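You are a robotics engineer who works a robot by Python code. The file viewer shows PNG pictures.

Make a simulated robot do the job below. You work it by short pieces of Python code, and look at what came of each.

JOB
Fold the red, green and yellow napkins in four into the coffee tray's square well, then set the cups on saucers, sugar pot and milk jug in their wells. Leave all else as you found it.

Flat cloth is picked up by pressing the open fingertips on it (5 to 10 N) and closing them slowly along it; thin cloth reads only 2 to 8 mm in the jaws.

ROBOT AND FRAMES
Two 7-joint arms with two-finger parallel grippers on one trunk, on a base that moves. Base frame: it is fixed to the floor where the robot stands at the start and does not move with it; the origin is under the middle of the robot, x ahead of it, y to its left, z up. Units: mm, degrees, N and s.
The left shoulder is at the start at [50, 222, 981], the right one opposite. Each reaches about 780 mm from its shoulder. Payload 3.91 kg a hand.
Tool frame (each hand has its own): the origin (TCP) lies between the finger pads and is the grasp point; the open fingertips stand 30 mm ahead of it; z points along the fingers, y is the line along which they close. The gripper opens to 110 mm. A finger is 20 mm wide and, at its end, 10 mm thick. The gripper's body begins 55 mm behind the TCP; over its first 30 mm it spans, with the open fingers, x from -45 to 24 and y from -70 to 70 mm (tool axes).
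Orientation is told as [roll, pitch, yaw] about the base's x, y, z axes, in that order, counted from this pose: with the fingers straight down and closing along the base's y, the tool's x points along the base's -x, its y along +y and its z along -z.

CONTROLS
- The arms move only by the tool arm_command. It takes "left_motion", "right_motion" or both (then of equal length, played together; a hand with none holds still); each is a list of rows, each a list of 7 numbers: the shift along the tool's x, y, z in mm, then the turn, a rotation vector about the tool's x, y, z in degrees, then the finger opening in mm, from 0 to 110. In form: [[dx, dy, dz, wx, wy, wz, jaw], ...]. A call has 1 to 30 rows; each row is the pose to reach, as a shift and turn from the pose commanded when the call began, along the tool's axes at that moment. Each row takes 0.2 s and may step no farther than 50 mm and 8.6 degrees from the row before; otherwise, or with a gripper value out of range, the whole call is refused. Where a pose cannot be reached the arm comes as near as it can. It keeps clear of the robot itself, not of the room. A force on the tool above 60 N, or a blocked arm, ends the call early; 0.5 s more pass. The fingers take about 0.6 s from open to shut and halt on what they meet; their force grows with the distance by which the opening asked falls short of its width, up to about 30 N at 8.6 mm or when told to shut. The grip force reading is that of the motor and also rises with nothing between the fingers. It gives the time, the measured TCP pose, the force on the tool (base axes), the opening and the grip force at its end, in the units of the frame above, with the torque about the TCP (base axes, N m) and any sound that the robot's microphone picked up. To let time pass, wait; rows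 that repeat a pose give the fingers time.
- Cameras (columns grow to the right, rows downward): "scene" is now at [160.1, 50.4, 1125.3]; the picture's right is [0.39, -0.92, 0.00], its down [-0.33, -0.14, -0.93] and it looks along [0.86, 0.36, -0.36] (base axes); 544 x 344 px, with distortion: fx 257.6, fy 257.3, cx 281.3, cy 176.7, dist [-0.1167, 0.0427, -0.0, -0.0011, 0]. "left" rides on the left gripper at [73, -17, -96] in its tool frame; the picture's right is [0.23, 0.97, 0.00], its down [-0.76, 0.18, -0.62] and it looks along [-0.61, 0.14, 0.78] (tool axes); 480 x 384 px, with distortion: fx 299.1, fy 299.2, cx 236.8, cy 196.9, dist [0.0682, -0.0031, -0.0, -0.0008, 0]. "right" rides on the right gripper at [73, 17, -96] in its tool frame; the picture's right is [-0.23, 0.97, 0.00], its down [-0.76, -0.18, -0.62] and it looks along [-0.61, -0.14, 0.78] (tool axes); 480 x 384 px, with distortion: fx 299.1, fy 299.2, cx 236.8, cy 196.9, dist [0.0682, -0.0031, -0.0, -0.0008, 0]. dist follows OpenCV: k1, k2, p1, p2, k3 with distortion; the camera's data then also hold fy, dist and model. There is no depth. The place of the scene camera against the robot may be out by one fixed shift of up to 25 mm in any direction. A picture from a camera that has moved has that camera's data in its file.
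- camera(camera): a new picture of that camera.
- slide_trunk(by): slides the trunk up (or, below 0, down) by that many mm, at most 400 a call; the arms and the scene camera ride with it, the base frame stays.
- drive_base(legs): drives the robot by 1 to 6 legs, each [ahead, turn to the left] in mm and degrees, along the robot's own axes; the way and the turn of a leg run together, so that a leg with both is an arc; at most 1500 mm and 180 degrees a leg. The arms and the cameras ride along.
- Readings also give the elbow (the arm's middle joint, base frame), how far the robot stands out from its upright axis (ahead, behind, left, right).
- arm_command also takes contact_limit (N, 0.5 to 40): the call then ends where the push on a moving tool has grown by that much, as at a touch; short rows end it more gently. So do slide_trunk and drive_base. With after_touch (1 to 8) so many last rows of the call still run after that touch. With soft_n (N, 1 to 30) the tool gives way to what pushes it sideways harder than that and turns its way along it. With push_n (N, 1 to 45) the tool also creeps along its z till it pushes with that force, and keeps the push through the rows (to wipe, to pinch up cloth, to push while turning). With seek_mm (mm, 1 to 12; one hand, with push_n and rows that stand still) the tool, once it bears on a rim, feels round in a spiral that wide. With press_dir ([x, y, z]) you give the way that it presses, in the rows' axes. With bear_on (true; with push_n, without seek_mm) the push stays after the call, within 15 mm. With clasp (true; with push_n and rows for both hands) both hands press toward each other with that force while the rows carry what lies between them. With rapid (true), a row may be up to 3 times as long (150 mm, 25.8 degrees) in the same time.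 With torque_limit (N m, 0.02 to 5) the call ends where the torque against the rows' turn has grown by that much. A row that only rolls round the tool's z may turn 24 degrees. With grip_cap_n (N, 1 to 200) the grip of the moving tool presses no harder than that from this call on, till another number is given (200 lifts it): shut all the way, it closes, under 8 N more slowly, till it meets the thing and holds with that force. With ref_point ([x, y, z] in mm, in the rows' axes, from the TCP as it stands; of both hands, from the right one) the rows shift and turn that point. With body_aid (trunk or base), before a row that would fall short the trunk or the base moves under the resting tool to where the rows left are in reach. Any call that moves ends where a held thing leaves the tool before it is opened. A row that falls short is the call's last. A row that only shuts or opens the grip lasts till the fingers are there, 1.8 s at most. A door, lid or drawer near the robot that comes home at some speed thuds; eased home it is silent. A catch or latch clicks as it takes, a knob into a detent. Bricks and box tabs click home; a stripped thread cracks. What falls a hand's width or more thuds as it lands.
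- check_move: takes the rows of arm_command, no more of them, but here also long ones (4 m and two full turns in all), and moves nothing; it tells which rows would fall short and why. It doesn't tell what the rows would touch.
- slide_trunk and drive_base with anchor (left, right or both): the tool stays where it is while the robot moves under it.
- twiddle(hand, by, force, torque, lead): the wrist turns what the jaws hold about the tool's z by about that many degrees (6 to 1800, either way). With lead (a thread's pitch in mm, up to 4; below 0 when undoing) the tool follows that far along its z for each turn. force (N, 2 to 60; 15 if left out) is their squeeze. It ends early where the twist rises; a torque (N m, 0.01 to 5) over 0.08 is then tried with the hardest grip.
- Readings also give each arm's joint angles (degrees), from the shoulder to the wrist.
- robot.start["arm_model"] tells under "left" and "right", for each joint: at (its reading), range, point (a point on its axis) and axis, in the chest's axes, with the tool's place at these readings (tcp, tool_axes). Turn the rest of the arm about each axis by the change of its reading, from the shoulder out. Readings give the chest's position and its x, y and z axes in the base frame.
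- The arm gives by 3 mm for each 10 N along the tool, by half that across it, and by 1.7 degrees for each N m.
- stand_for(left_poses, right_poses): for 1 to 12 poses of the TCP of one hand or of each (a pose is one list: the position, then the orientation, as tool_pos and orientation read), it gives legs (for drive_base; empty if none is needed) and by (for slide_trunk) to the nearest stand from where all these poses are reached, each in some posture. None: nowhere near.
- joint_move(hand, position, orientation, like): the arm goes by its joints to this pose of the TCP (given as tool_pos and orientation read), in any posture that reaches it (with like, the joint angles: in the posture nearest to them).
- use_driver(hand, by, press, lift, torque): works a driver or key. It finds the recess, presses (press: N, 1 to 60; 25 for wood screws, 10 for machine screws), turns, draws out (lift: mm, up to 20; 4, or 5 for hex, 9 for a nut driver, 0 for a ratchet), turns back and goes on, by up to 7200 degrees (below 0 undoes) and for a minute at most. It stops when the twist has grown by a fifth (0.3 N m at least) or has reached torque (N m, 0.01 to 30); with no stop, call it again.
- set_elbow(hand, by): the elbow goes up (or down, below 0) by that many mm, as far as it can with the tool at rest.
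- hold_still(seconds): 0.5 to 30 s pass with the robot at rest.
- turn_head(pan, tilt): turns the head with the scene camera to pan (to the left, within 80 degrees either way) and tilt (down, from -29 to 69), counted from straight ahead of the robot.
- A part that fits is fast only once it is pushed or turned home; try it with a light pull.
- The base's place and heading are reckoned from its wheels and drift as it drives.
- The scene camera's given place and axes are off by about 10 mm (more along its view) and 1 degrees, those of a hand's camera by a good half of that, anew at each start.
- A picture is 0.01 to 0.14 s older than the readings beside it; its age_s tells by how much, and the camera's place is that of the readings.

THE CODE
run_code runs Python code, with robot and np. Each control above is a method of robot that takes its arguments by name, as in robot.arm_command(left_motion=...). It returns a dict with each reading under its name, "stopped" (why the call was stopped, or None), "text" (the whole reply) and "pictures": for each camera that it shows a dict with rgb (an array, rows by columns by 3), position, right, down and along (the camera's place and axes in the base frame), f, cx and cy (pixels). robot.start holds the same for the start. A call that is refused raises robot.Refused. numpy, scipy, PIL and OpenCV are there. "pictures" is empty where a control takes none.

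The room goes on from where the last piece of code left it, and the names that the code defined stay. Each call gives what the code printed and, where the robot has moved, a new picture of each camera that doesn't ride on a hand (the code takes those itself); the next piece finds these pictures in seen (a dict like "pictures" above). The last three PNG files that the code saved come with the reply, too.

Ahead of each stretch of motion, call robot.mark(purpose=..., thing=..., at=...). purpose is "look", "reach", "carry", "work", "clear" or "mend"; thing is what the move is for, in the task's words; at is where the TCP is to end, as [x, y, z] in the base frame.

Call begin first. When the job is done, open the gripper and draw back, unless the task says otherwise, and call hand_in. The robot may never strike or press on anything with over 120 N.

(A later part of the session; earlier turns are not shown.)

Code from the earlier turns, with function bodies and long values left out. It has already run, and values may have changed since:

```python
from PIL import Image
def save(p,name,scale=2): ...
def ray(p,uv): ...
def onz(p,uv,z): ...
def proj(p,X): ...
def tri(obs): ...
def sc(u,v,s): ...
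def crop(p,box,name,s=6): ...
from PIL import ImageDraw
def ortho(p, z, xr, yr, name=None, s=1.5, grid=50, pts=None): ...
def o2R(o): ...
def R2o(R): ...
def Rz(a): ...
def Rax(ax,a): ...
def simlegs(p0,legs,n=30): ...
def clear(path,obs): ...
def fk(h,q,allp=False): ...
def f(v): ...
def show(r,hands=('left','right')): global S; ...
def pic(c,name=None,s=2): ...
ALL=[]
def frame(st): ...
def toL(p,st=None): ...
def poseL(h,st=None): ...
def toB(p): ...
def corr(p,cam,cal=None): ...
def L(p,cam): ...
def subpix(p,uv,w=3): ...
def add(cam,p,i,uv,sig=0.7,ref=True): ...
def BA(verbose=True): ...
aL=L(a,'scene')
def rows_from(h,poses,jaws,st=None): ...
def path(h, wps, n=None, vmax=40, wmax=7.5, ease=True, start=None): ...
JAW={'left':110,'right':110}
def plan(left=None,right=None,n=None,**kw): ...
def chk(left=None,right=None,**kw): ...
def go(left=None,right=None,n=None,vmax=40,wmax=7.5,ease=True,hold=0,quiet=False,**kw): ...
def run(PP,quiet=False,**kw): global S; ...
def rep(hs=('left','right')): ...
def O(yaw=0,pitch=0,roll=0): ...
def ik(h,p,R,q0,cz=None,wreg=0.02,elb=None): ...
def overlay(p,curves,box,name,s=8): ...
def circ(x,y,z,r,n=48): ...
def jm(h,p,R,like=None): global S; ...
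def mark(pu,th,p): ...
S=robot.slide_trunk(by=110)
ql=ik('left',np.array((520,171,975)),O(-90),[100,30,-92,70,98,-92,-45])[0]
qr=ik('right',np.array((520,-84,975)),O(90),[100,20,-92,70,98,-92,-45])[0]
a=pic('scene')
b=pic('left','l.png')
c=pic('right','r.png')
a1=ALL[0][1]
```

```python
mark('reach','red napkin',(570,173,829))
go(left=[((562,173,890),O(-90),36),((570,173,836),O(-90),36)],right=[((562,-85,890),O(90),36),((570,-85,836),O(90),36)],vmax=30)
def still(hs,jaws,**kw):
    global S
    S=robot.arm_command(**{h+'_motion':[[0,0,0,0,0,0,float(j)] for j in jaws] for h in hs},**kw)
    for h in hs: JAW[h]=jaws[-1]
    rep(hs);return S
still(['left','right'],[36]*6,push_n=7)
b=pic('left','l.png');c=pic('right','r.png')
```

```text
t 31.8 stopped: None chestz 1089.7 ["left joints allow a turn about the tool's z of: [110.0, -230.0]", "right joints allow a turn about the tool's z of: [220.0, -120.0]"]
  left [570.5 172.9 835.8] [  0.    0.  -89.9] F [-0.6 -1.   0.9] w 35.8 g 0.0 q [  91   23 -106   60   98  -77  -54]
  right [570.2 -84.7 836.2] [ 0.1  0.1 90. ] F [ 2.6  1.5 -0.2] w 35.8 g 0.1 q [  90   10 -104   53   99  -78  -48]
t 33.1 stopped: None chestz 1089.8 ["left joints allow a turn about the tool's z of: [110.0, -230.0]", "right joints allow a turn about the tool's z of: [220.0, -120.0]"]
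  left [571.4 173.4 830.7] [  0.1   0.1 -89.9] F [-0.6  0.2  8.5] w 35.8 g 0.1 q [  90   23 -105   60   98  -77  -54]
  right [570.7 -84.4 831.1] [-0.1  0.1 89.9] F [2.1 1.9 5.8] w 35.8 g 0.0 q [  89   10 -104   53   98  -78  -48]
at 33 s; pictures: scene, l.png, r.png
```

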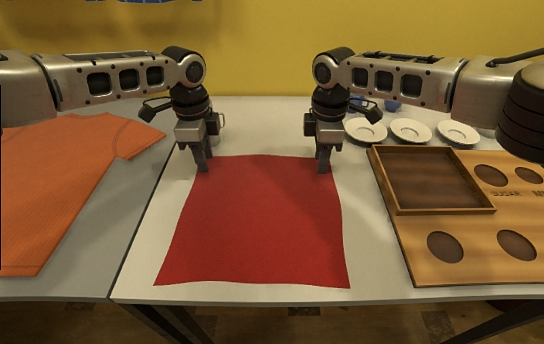

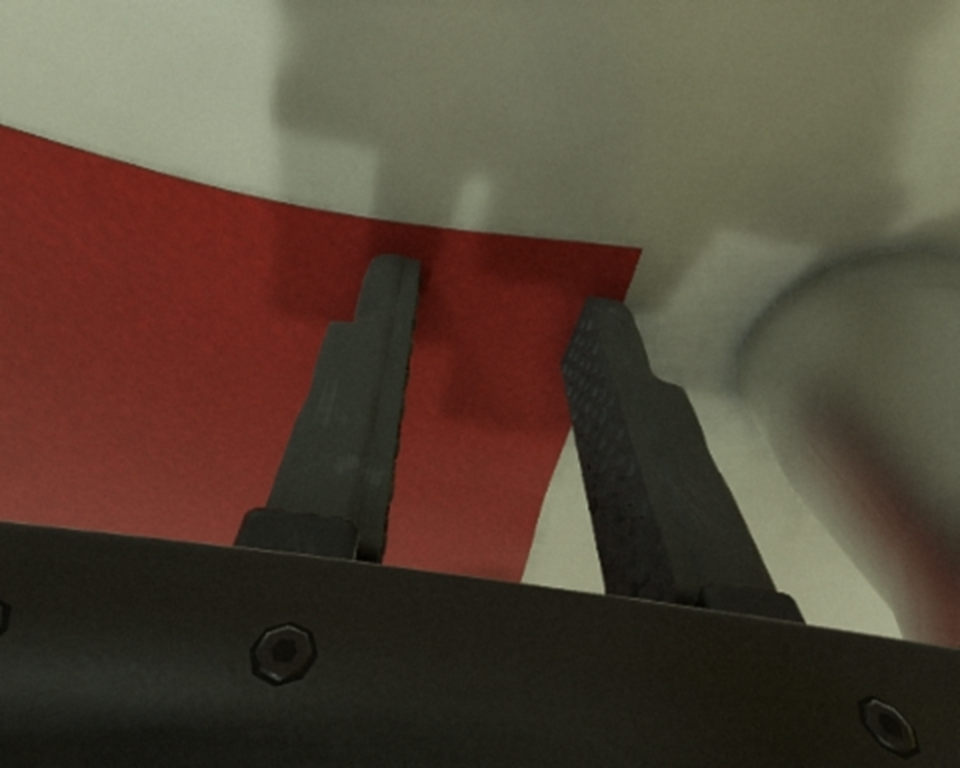

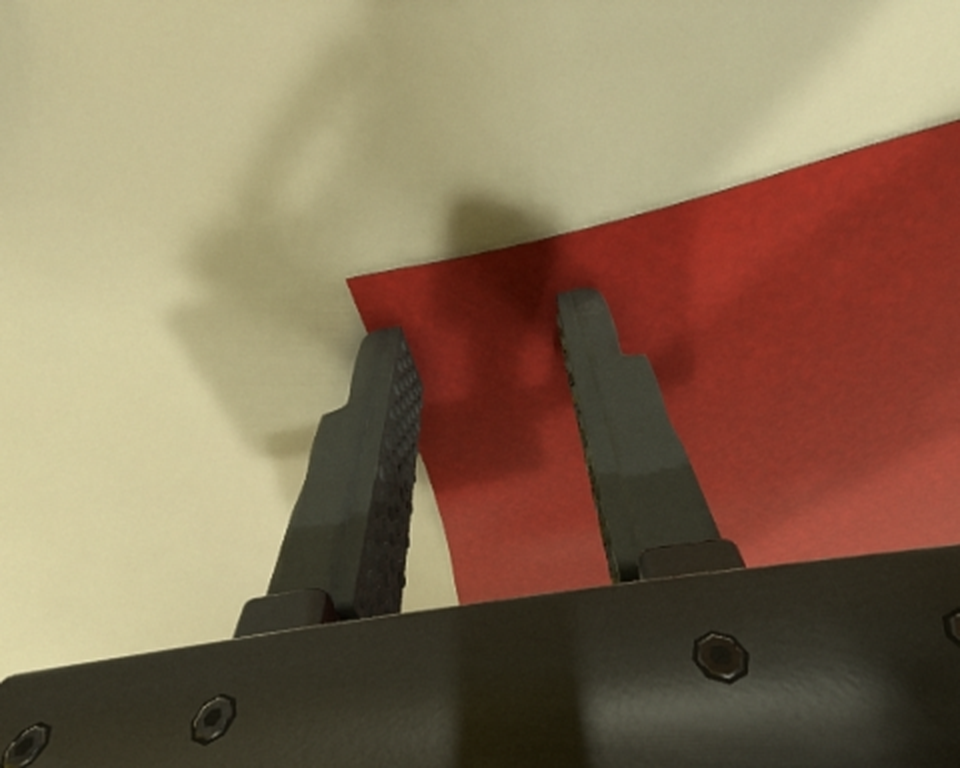

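```python
mark('work','red napkin',(570,173,831))
still(['left','right'],[32,28,24,20,16,12,8,4,0,0],push_n=7)
b=pic('left','l.png');c=pic('right','r.png');a=pic('scene');crop(a,(120,100,400,310),'c1.png',4)
```

```text
t 41.7 stopped: None chestz 1089.7 ["left joints allow a turn about the tool's z of: [110.0, -230.0]", "right joints allow a turn about the tool's z of: [220.0, -120.0]"]
  left [571.6 172.7 830.7] [  0.5  -0.2 -90.1] F [-0.8 -2.3  7.5] w 2.0 g 30.3 q [  90   23 -105   60   97  -76  -54]
  right [571.2 -84.6 831.1] [ 0.  -0.1 89.7] F [1.  1.8 6.1] w 2.0 g 30.2 q [  89   10 -104   52   98  -78  -48]
at 42 s; pictures: scene, l.png, r.png, c1.png
```

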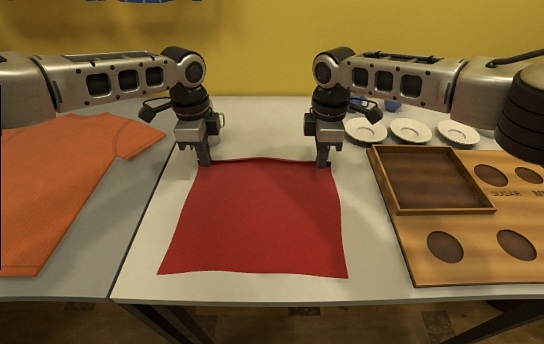

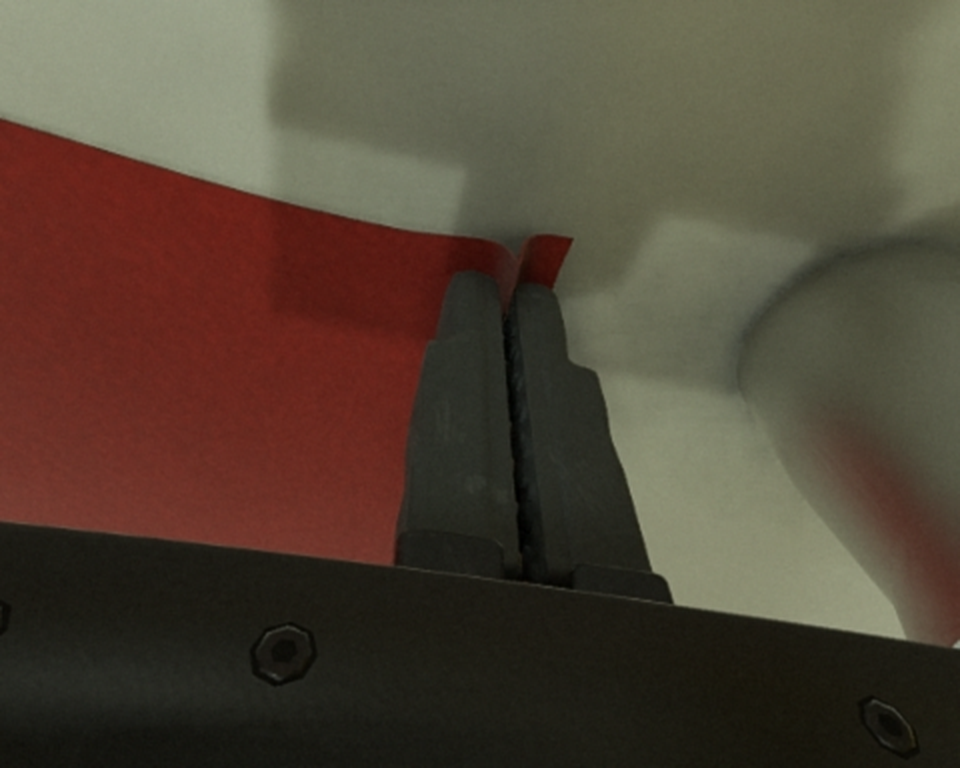

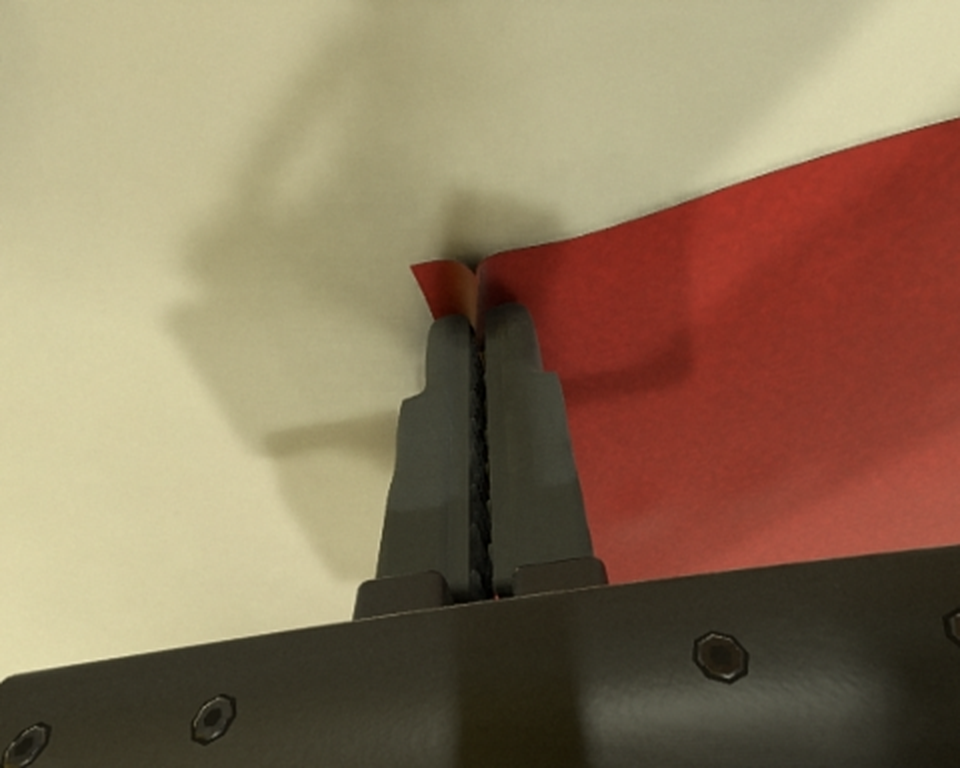

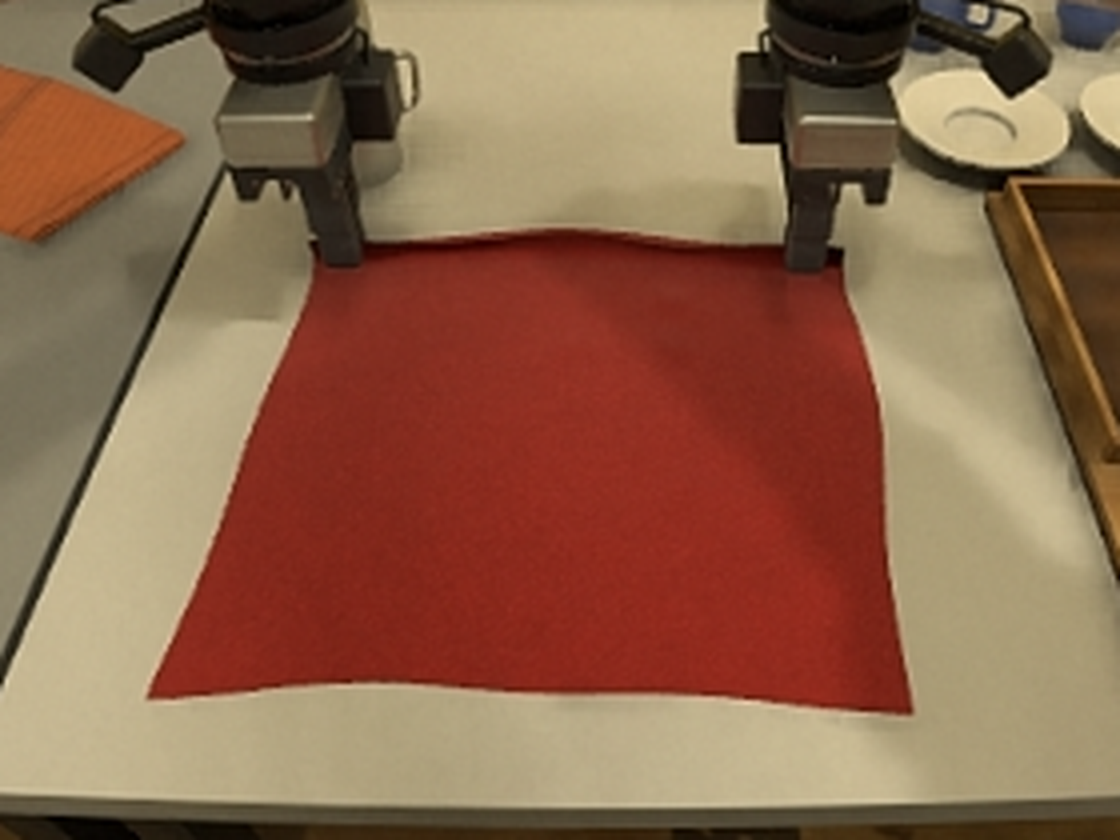

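```python
aL=L(a,'scene')
print(onz(aL,[subpix(a,(157,274)),subpix(a,(347.7,278))],800))
def tipwp(x,y,z,R,j): return (np.array([x,y,z])-30*R[:,2],R,j)
mark('work','red napkin',(345,175,850))
def arc(y0,y1,yaw):
    W=[]
    for t in np.linspace(0,1,9)[1:]:
        th=t*np.radians(165)
        W.append(tipwp(461+110*np.cos(th),y0+(y1-y0)*t,801+92*np.sin(th),O(yaw,-25*t),0))
    return W
go(left=arc(172.7,176,-90),right=arc(-84.6,-81,90),vmax=20)
b=pic('left','l.png');c=pic('right','r.png');a=pic('scene');crop(a,(120,100,400,310),'c1.png',4)
```

```text
[[ 311.4  200.7  800. ]
 [ 309.9 -101.1  800. ]]
t 46.0 stopped: None chestz 1092.1 ["left joints allow a turn about the tool's z of: [190.0, -180.0]", "right joints allow a turn about the tool's z of: [180.0, -220.0]"]
  left [341.1 176.2 849.9] [ 24.4  -0.1 -90.2] F [-0.2 -1.3  0.9] w 2.0 g 29.5 q [  96   54 -115  142   50  -76    6]
  right [340.  -81.8 847.8] [-25.   -0.2  90.3] F [ 1.6  3.4 -1.4] w 2.0 g 30.4 q [  98   28 -115  135   56  -78   24]
at 46 s; pictures: scene, l.png, r.png, c1.png
```

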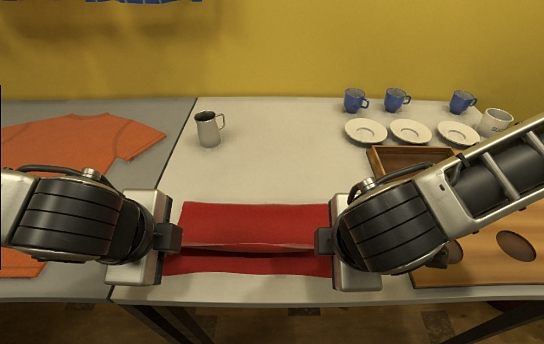

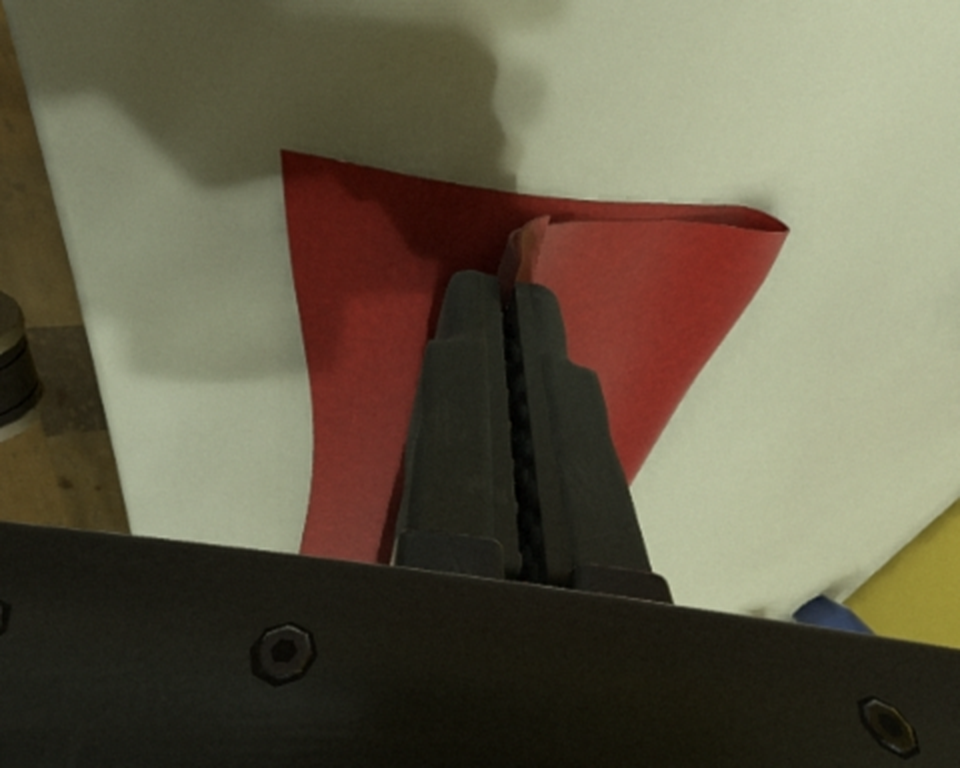

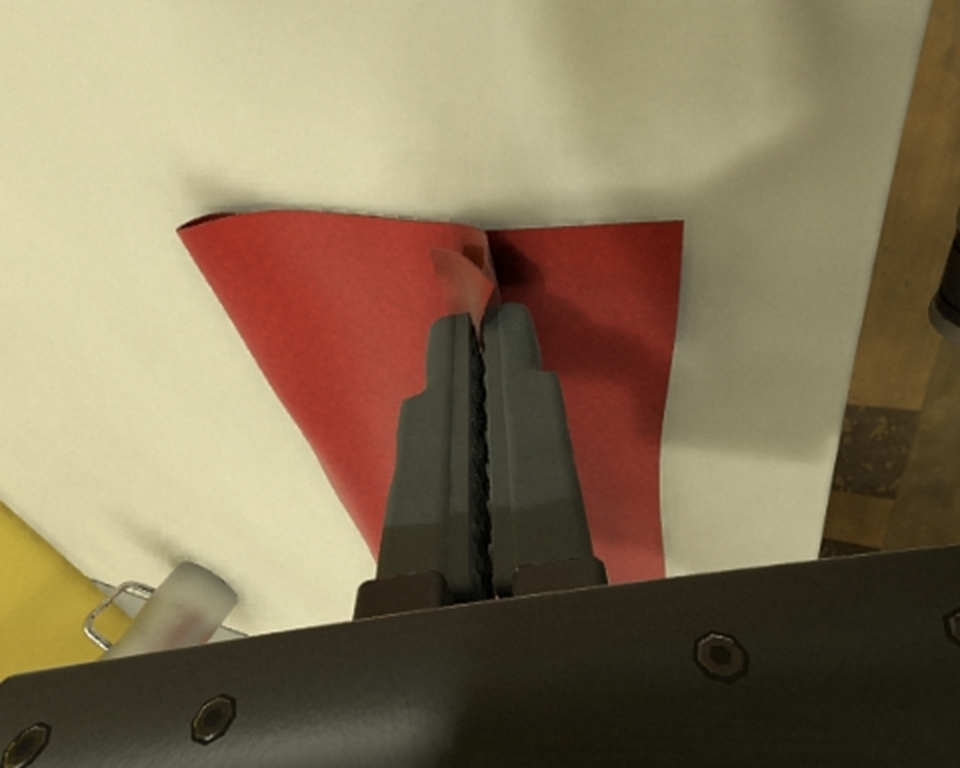

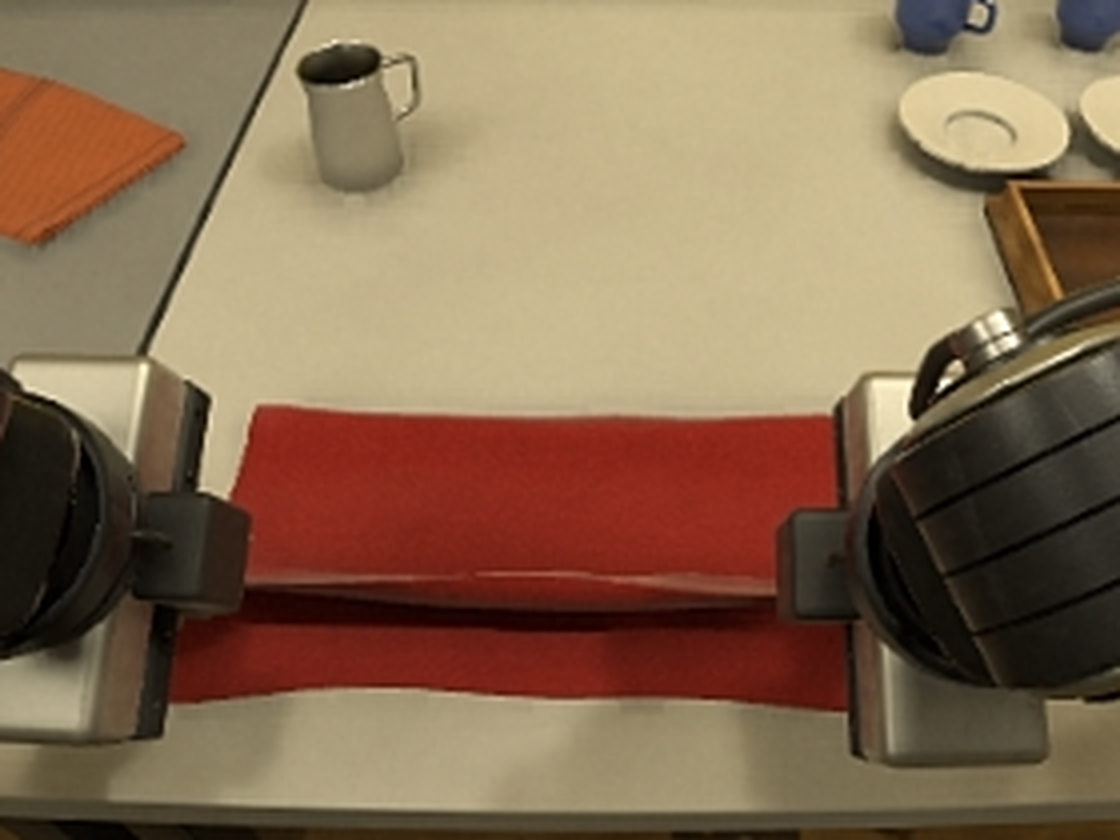

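```python
bL=L(b,'left');cL=L(c,'right');aL=L(a,'scene')
print(onz(bL,sc(789,231,2),808),onz(bL,sc(281,150,2),801),onz(cL,sc(177,230,2),808),onz(cL,sc(684,220,2),801))
print(tri([(bL,sc(789,231,2)),(aL,(120+257/4-.5,100+408/4-.5))]))
crop(b,(200,80,420,180),'c1.png',6);crop(c,(70,80,290,190),'c2.png',6)
```

```text
[454.4 191.  808. ] [309.6 200.6 801. ] [ 456.7 -105.7  808. ] [ 310.9 -101.9  801. ]
(array([454.6, 191.1, 808. ]), [0.2, 0.2])
at 46 s; pictures: c1.png, c2.png
```

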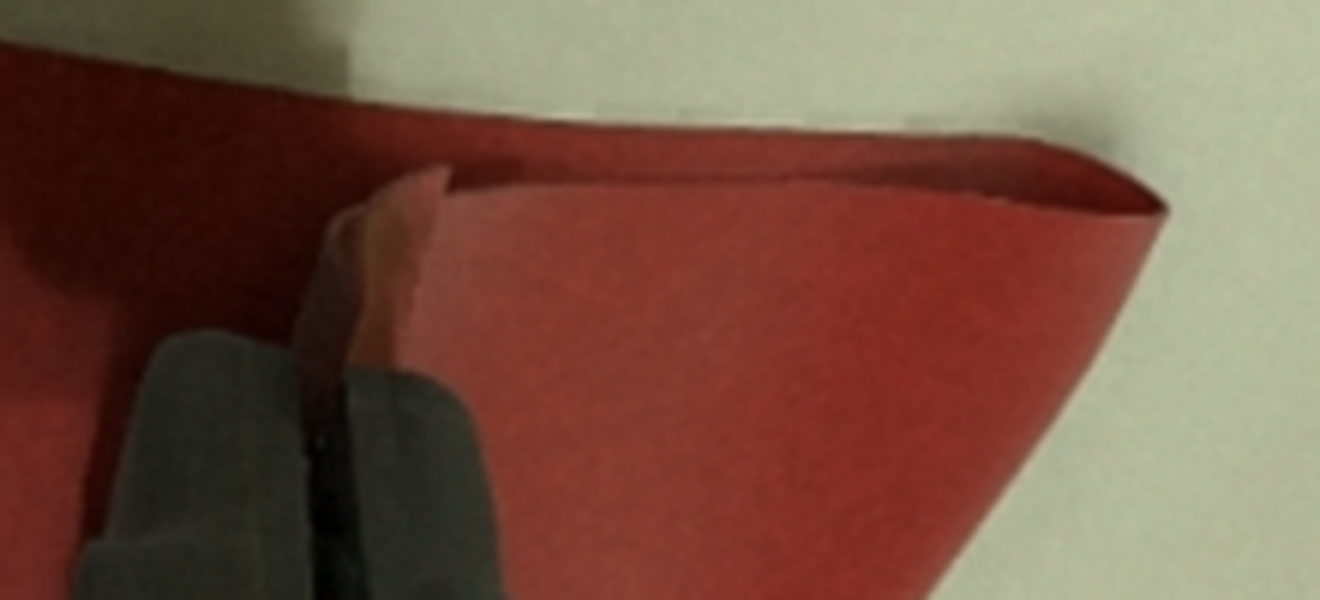

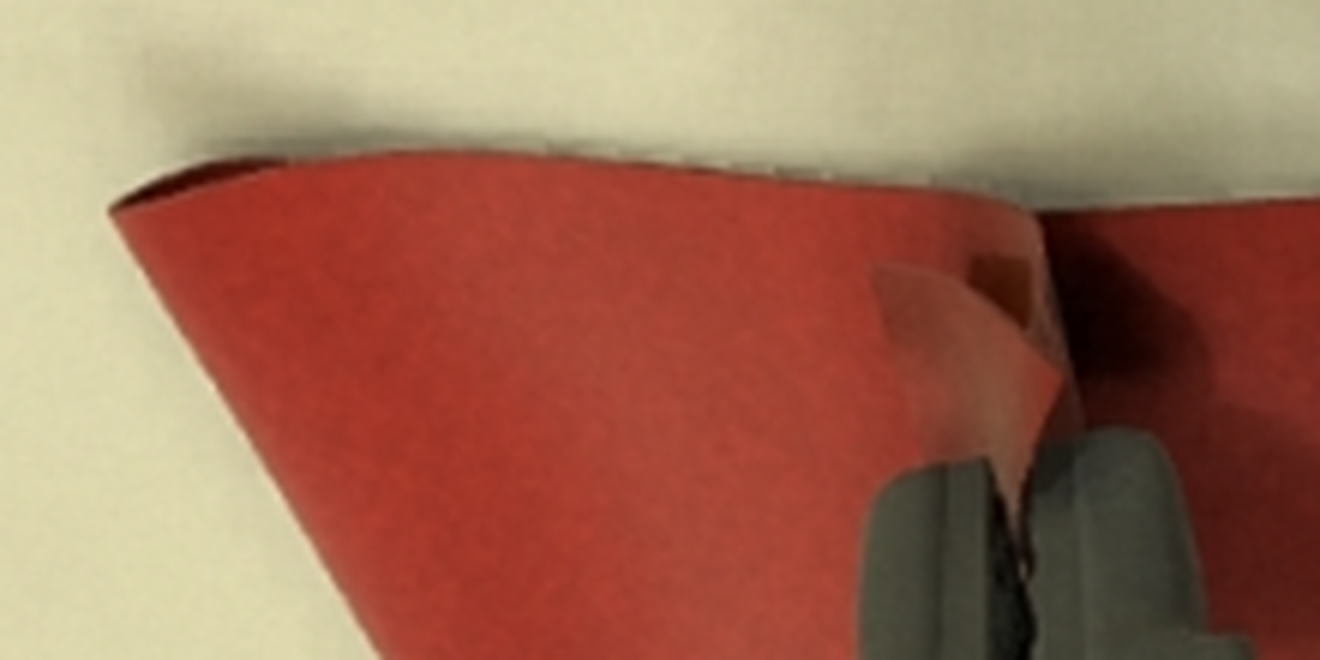

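```python
mark('clear','red napkin',(340,176,846))
go(left=[tipwp(353,177,819,O(-90,-25),0),tipwp(351,177,819,O(-90,-25),34)],right=[tipwp(353,-81,819,O(90,-25),0),tipwp(351,-81,819,O(90,-25),34)],n=4,hold=1)
b=pic('left','l.png');c=pic('right','r.png');a=pic('scene');crop(a,(120,150,400,310),'c1.png',4)
```

```text
t 47.1 stopped: None chestz 1092.2 ["left joints allow a turn about the tool's z of: [200.0, -180.0]", "right joints allow a turn about the tool's z of: [180.0, -230.0]"]
  left [338.9 177.5 845.7] [ 25.4   0.2 -89.7] F [-0.7 -0.4  0.5] w 34.2 g 0.0 q [  95   54 -116  143   48  -77    7]
  right [339.2 -81.4 846.4] [-25.    0.3  89.9] F [ 1.9  2.6 -1.6] w 33.6 g 0.1 q [  98   27 -115  135   56  -79   24]
at 47 s; pictures: scene, l.png, r.png, c1.png
```

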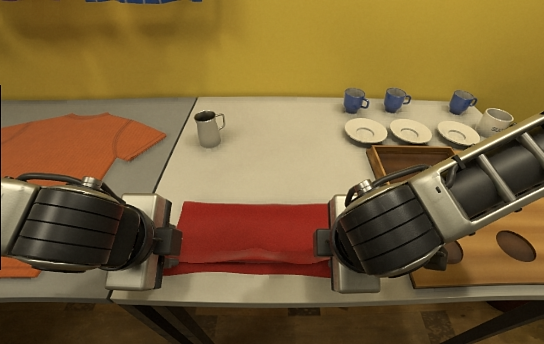

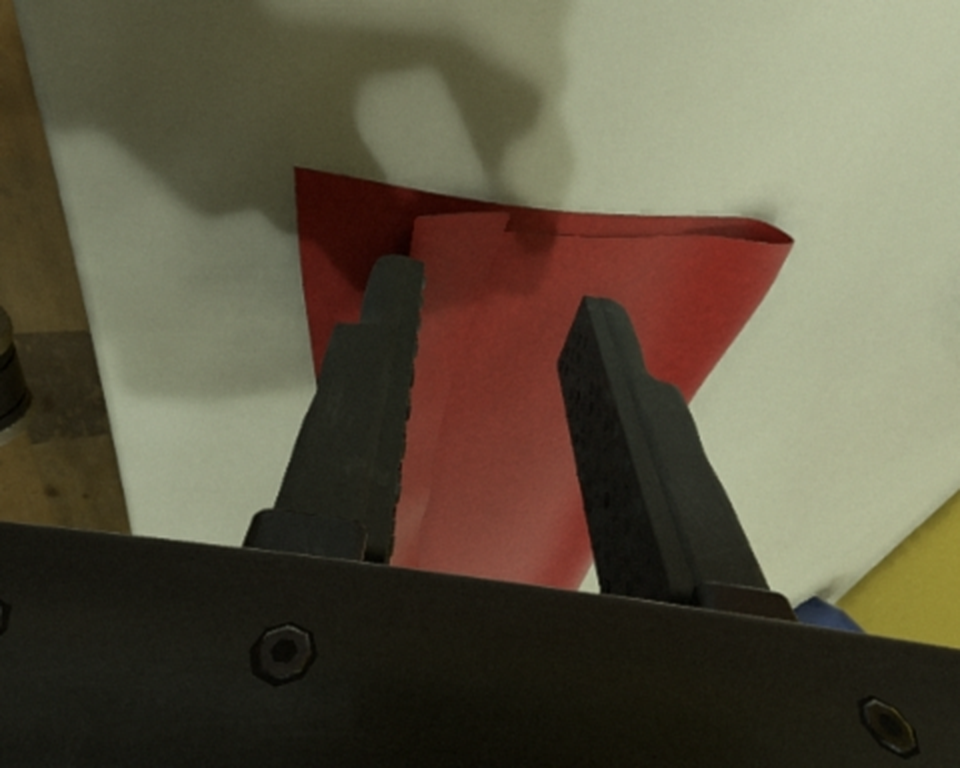

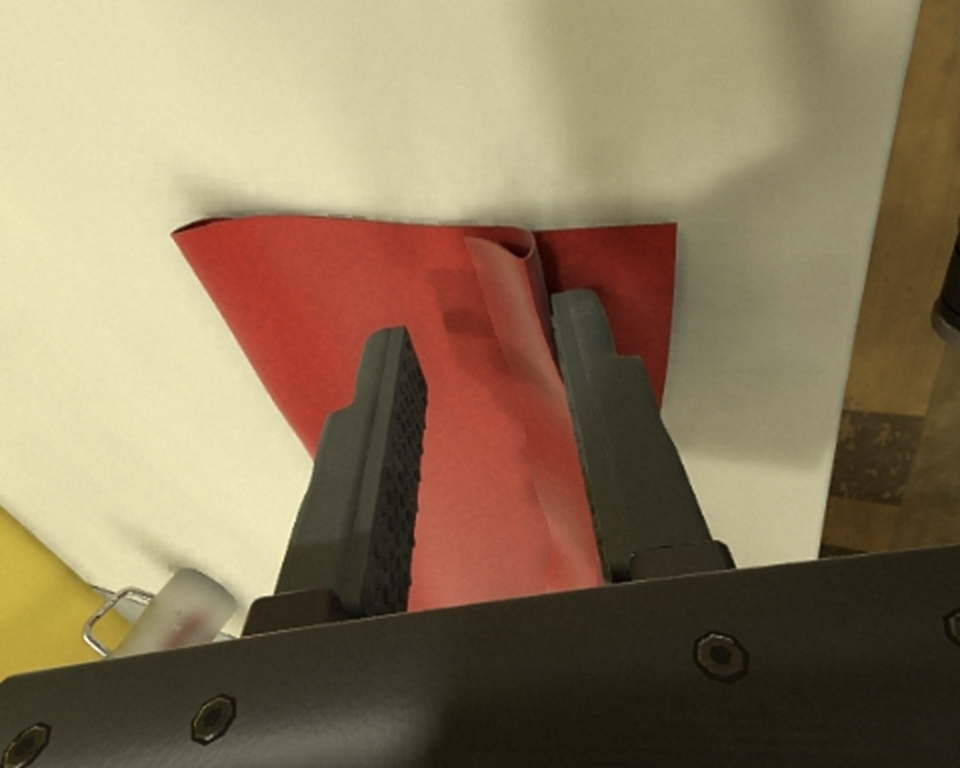

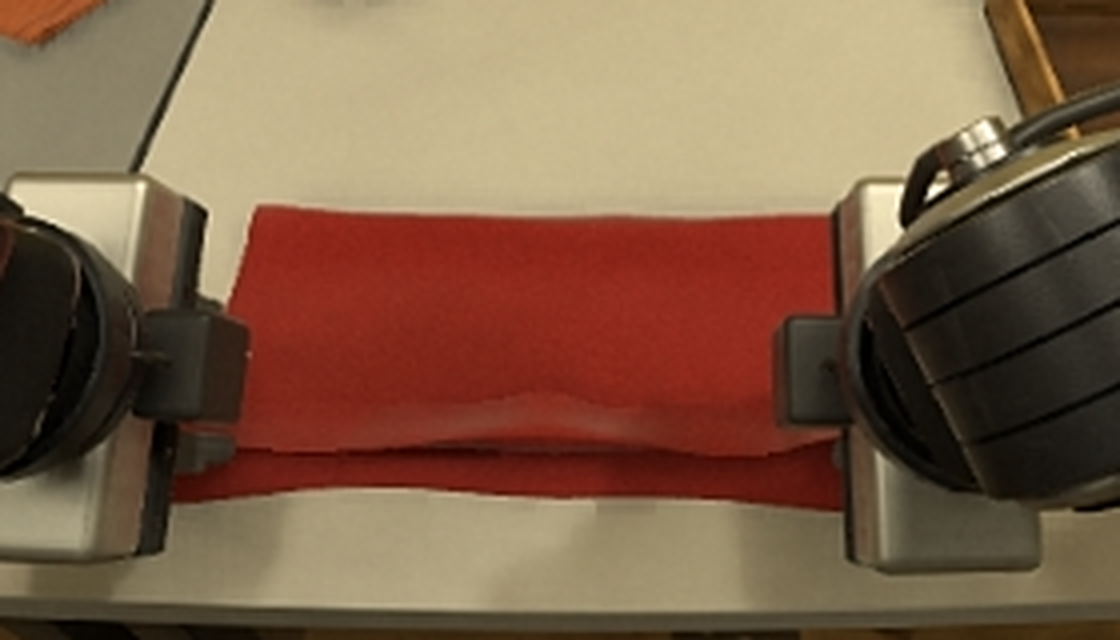

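```python
b=pic('left');c=pic('right');a=pic('scene');crop(a,(150,190,360,290),'c1.png',6)
crop(b,(130,70,410,300),'l.png',4);crop(c,(80,90,360,310),'r.png',4)
```

```text
at 47 s; pictures: c1.png, l.png, r.png
```

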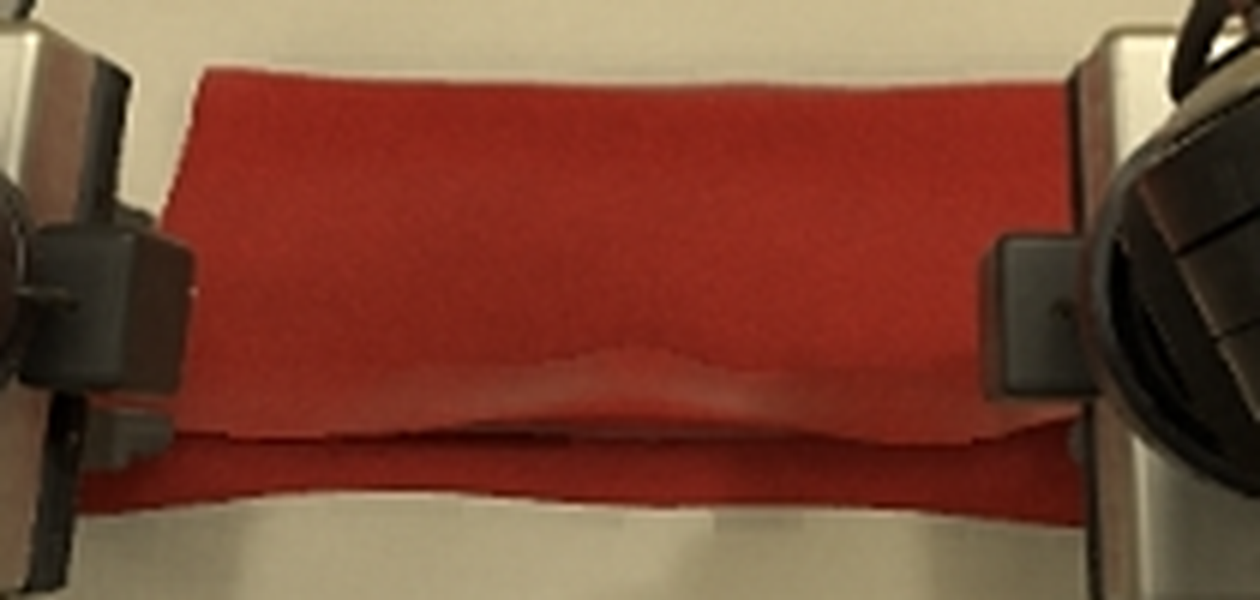

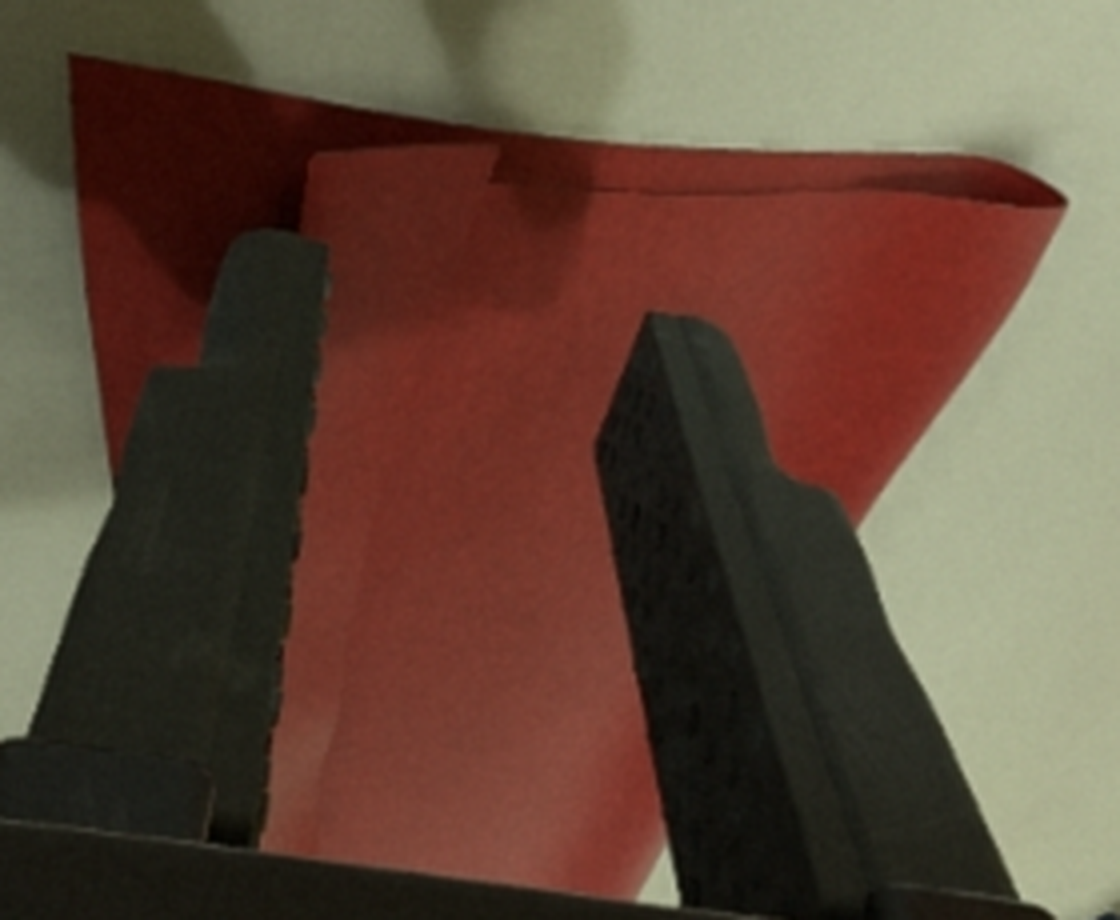

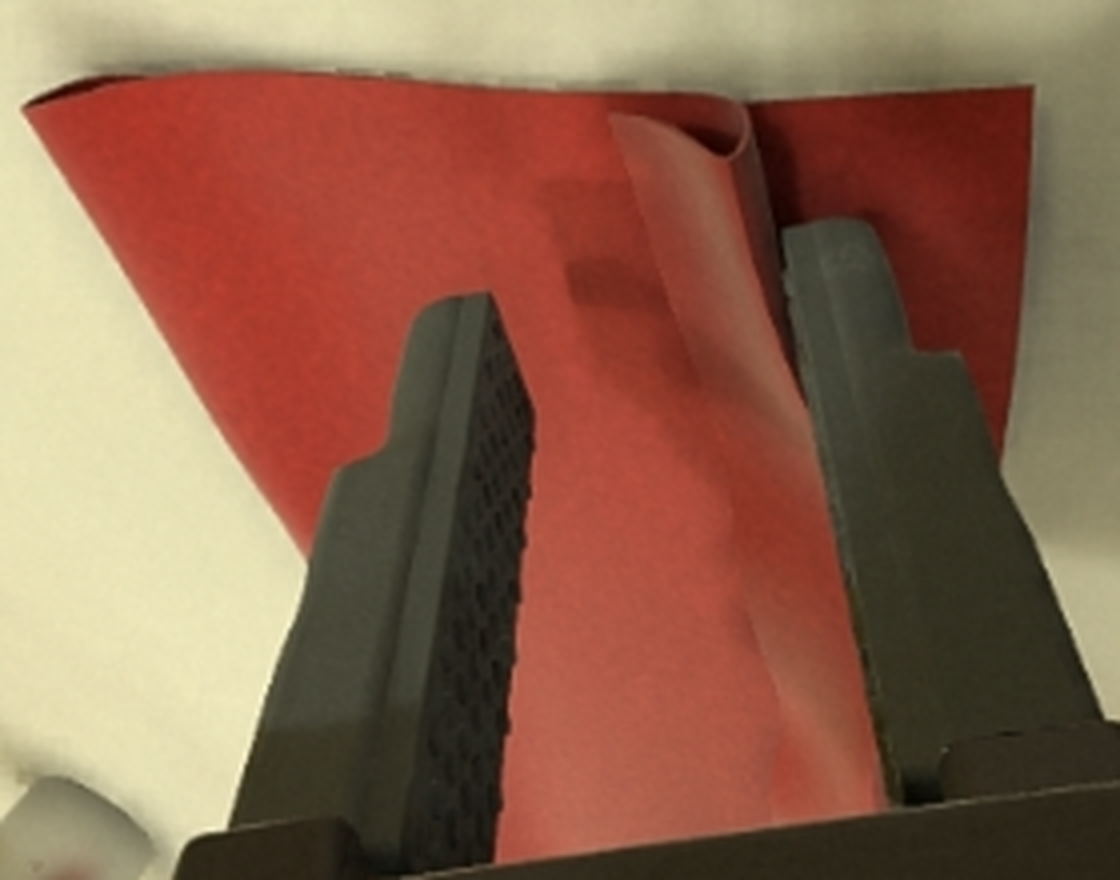

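```python
bL=L(b,'left');cL=L(c,'right');aL=L(a,'scene')
def cc(u,v,box,s): return (box[0]+(u+.5)/s-.5,box[1]+(v+.5)/s-.5)
print('L tail',onz(bL,[cc(u,v,(130,70),4) for u,v in[(500,146),(480,200),(385,490),(335,720)]],805))
print('L hemfold',onz(bL,[cc(u,v,(130,70),4) for u,v in[(310,158)]],808))
print('L near corner',onz(bL,cc(68,54,(130,70),4),801))
print('R tail',onz(cL,[cc(u,v,(80,90),4) for u,v in[(610,115),(700,400),(735,520),(775,690)]],805))
print('R hemfold',onz(cL,[cc(u,v,(80,90),4) for u,v in[(750,115),(735,158)]],809))
ortho(aL,804,(270,500),(-150,250),'o1.png',3,25)
```

```text
L tail [[355.9 195.9 805. ]
 [355.2 189.4 805. ]
 [353.1 146.5 805. ]
 [355.4  98.  805. ]]
L hemfold [331.9 195.1 808. ]
L near corner [309.4 200.9 801. ]
R tail [[ 359.3 -101.8  805. ]
 [ 356.4  -57.9  805. ]
 [ 355.4  -34.3  805. ]
 [ 355.6    6.9  805. ]]
R hemfold [[ 339.4 -103.3  809. ]
 [ 342.2  -98.1  809. ]]
at 47 s; pictures: o1.png
```

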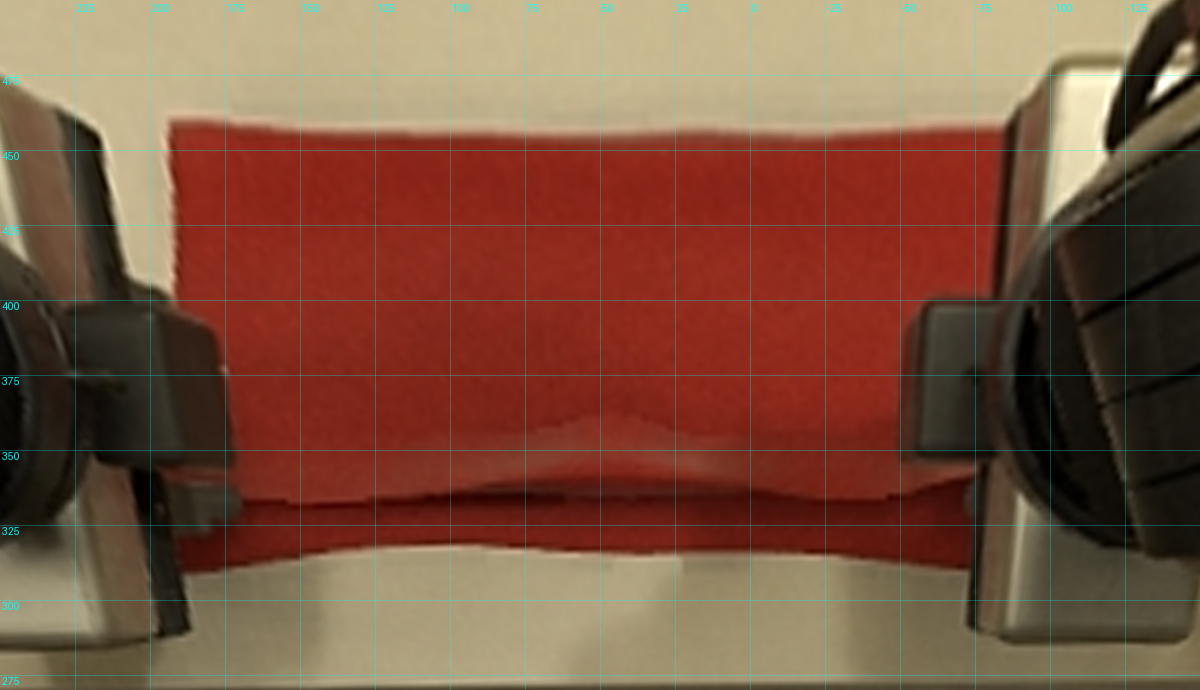

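```python
mark('mend','red napkin',(364,175,832))
go(left=[tipwp(358,176,832,O(-90,-12),26),tipwp(365,175,822,O(-90,2),16),tipwp(365,175,806,O(-90,2),16)],right=[tipwp(358,-80,832,O(90,-12),26),tipwp(367,-80,822,O(90,2),16),tipwp(367,-80,806,O(90,2),16)],vmax=15,wmax=6)
still(['left','right'],[16]*4,push_n=3)
b=pic('left');c=pic('right');crop(b,(100,50,410,300),'l.png',3);crop(c,(70,70,380,320),'r.png',3)
```

```text
t 48.9 stopped: None chestz 1089.8 ["left joints allow a turn about the tool's z of: [150.0, -190.0]", "right joints allow a turn about the tool's z of: [180.0, -160.0]"]
  left [365.2 174.4 836. ] [ -2.1   0.2 -90.1] F [-0.9 -1.7  1.9] w 17.4 g 0.1 q [  97   47 -112  119   88  -74  -19]
  right [367.8 -79.9 835.7] [ 2.2  0.  89.9] F [ 1.8  2.6 -0.8] w 17.6 g 0.1 q [  96   29 -110  112   91  -73   -8]
t 50.4 stopped: None chestz 1089.8 ["left joints allow a turn about the tool's z of: [150.0, -190.0]", "right joints allow a turn about the tool's z of: [180.0, -160.0]"]
  left [365.1 174.5 834.7] [ -2.    0.1 -90.1] F [-0.8 -1.4  1.3] w 17.4 g 0.1 q [  97   47 -112  119   88  -74  -19]
  right [368.3 -79.9 832.1] [ 1.8  0.  89.9] F [1.5 2.1 4.2] w 14.6 g 0.4 q [  96   29 -110  112   90  -73   -8]
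at 50 s; pictures: scene, l.png, r.png
```

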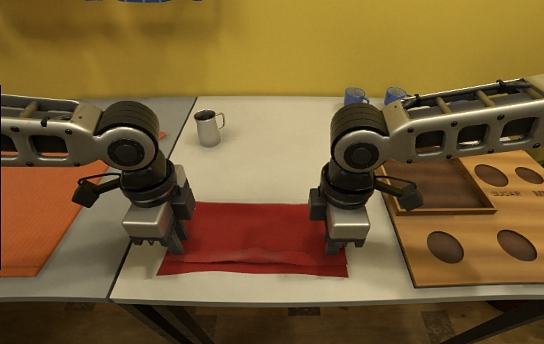

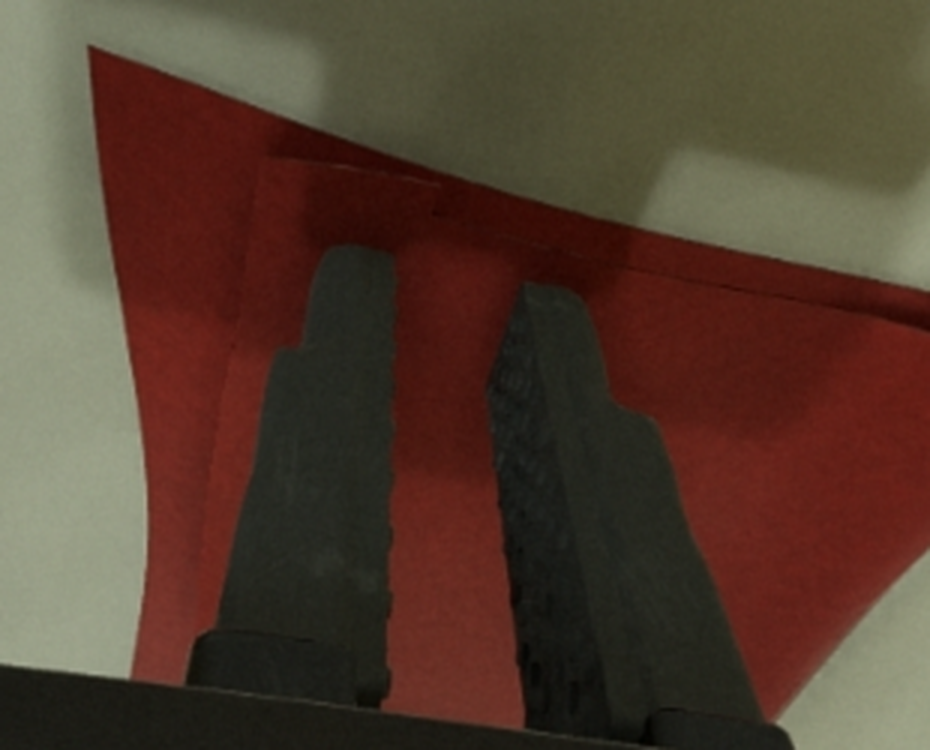

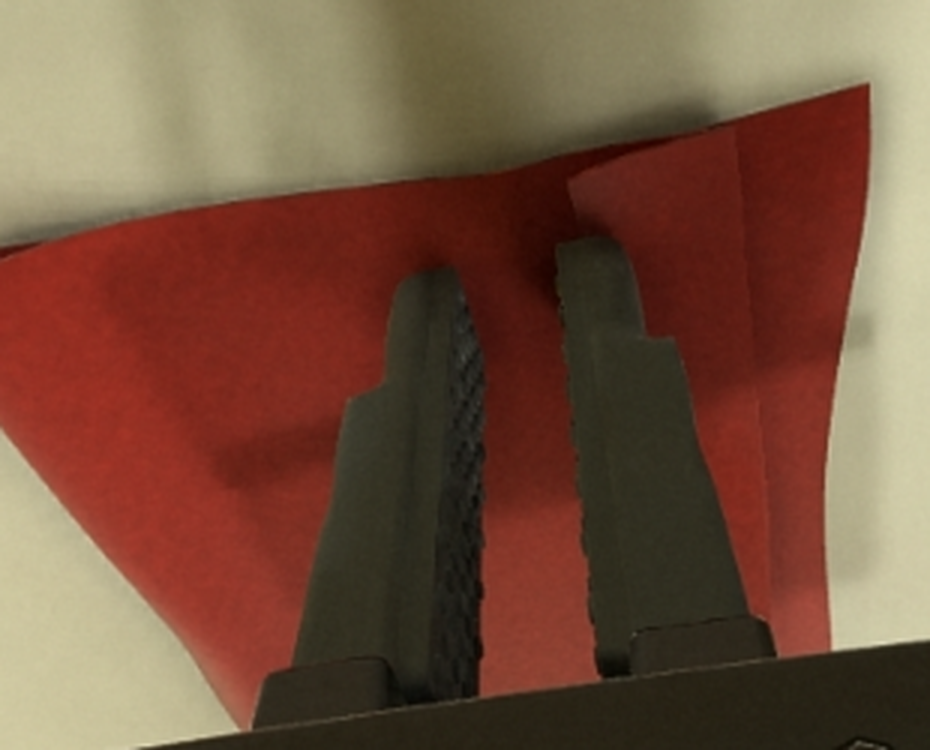

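```python
def relrows(h,dl):
    # dl: list of (dx,dy,dz,jaw) in local frame, from the commanded pose
    p0,R=poseL(h);return [[float(x) for x in np.r_[R.T@np.array(d[:3],float),0,0,0,d[3]]] for d in dl]
def rel(left=None,right=None,**kw):
    global S
    W={h:w for h,w in(('left',left),('right',right)) if w}
    S=robot.arm_command(**{h+'_motion':relrows(h,w) for h,w in W.items()},**kw)
    for h,w in W.items(): JAW[h]=w[-1][3]
    rep(W.keys());return S
ws=[17,23,29,35,41]
rel(left=[(-(w-17)/2,0,-2.7+(w-17)/2*.035,w) for w in ws],right=[(-(w-17)/2,0,(w-17)/2*.035,w-2) for w in ws])
b=pic('left');c=pic('right');crop(b,(100,50,410,300),'l.png',3);crop(c,(70,70,380,320),'r.png',3)
```

```text
t 52.2 stopped: None chestz 1089.8 ["left joints allow a turn about the tool's z of: [150.0, -190.0]", "right joints allow a turn about the tool's z of: [170.0, -160.0]"]
  left [353.8 174.3 832.9] [ -1.9   0.1 -90.2] F [-1.   0.1  1.4] w 40.6 g 0.1 q [  97   48 -112  122   87  -74  -18]
  right [355.7 -79.1 832.4] [ 1.6  0.  90.1] F [0.6 0.8 2.4] w 38.6 g 0.0 q [  96   29 -110  115   89  -73   -5]
at 52 s; pictures: scene, l.png, r.png
```

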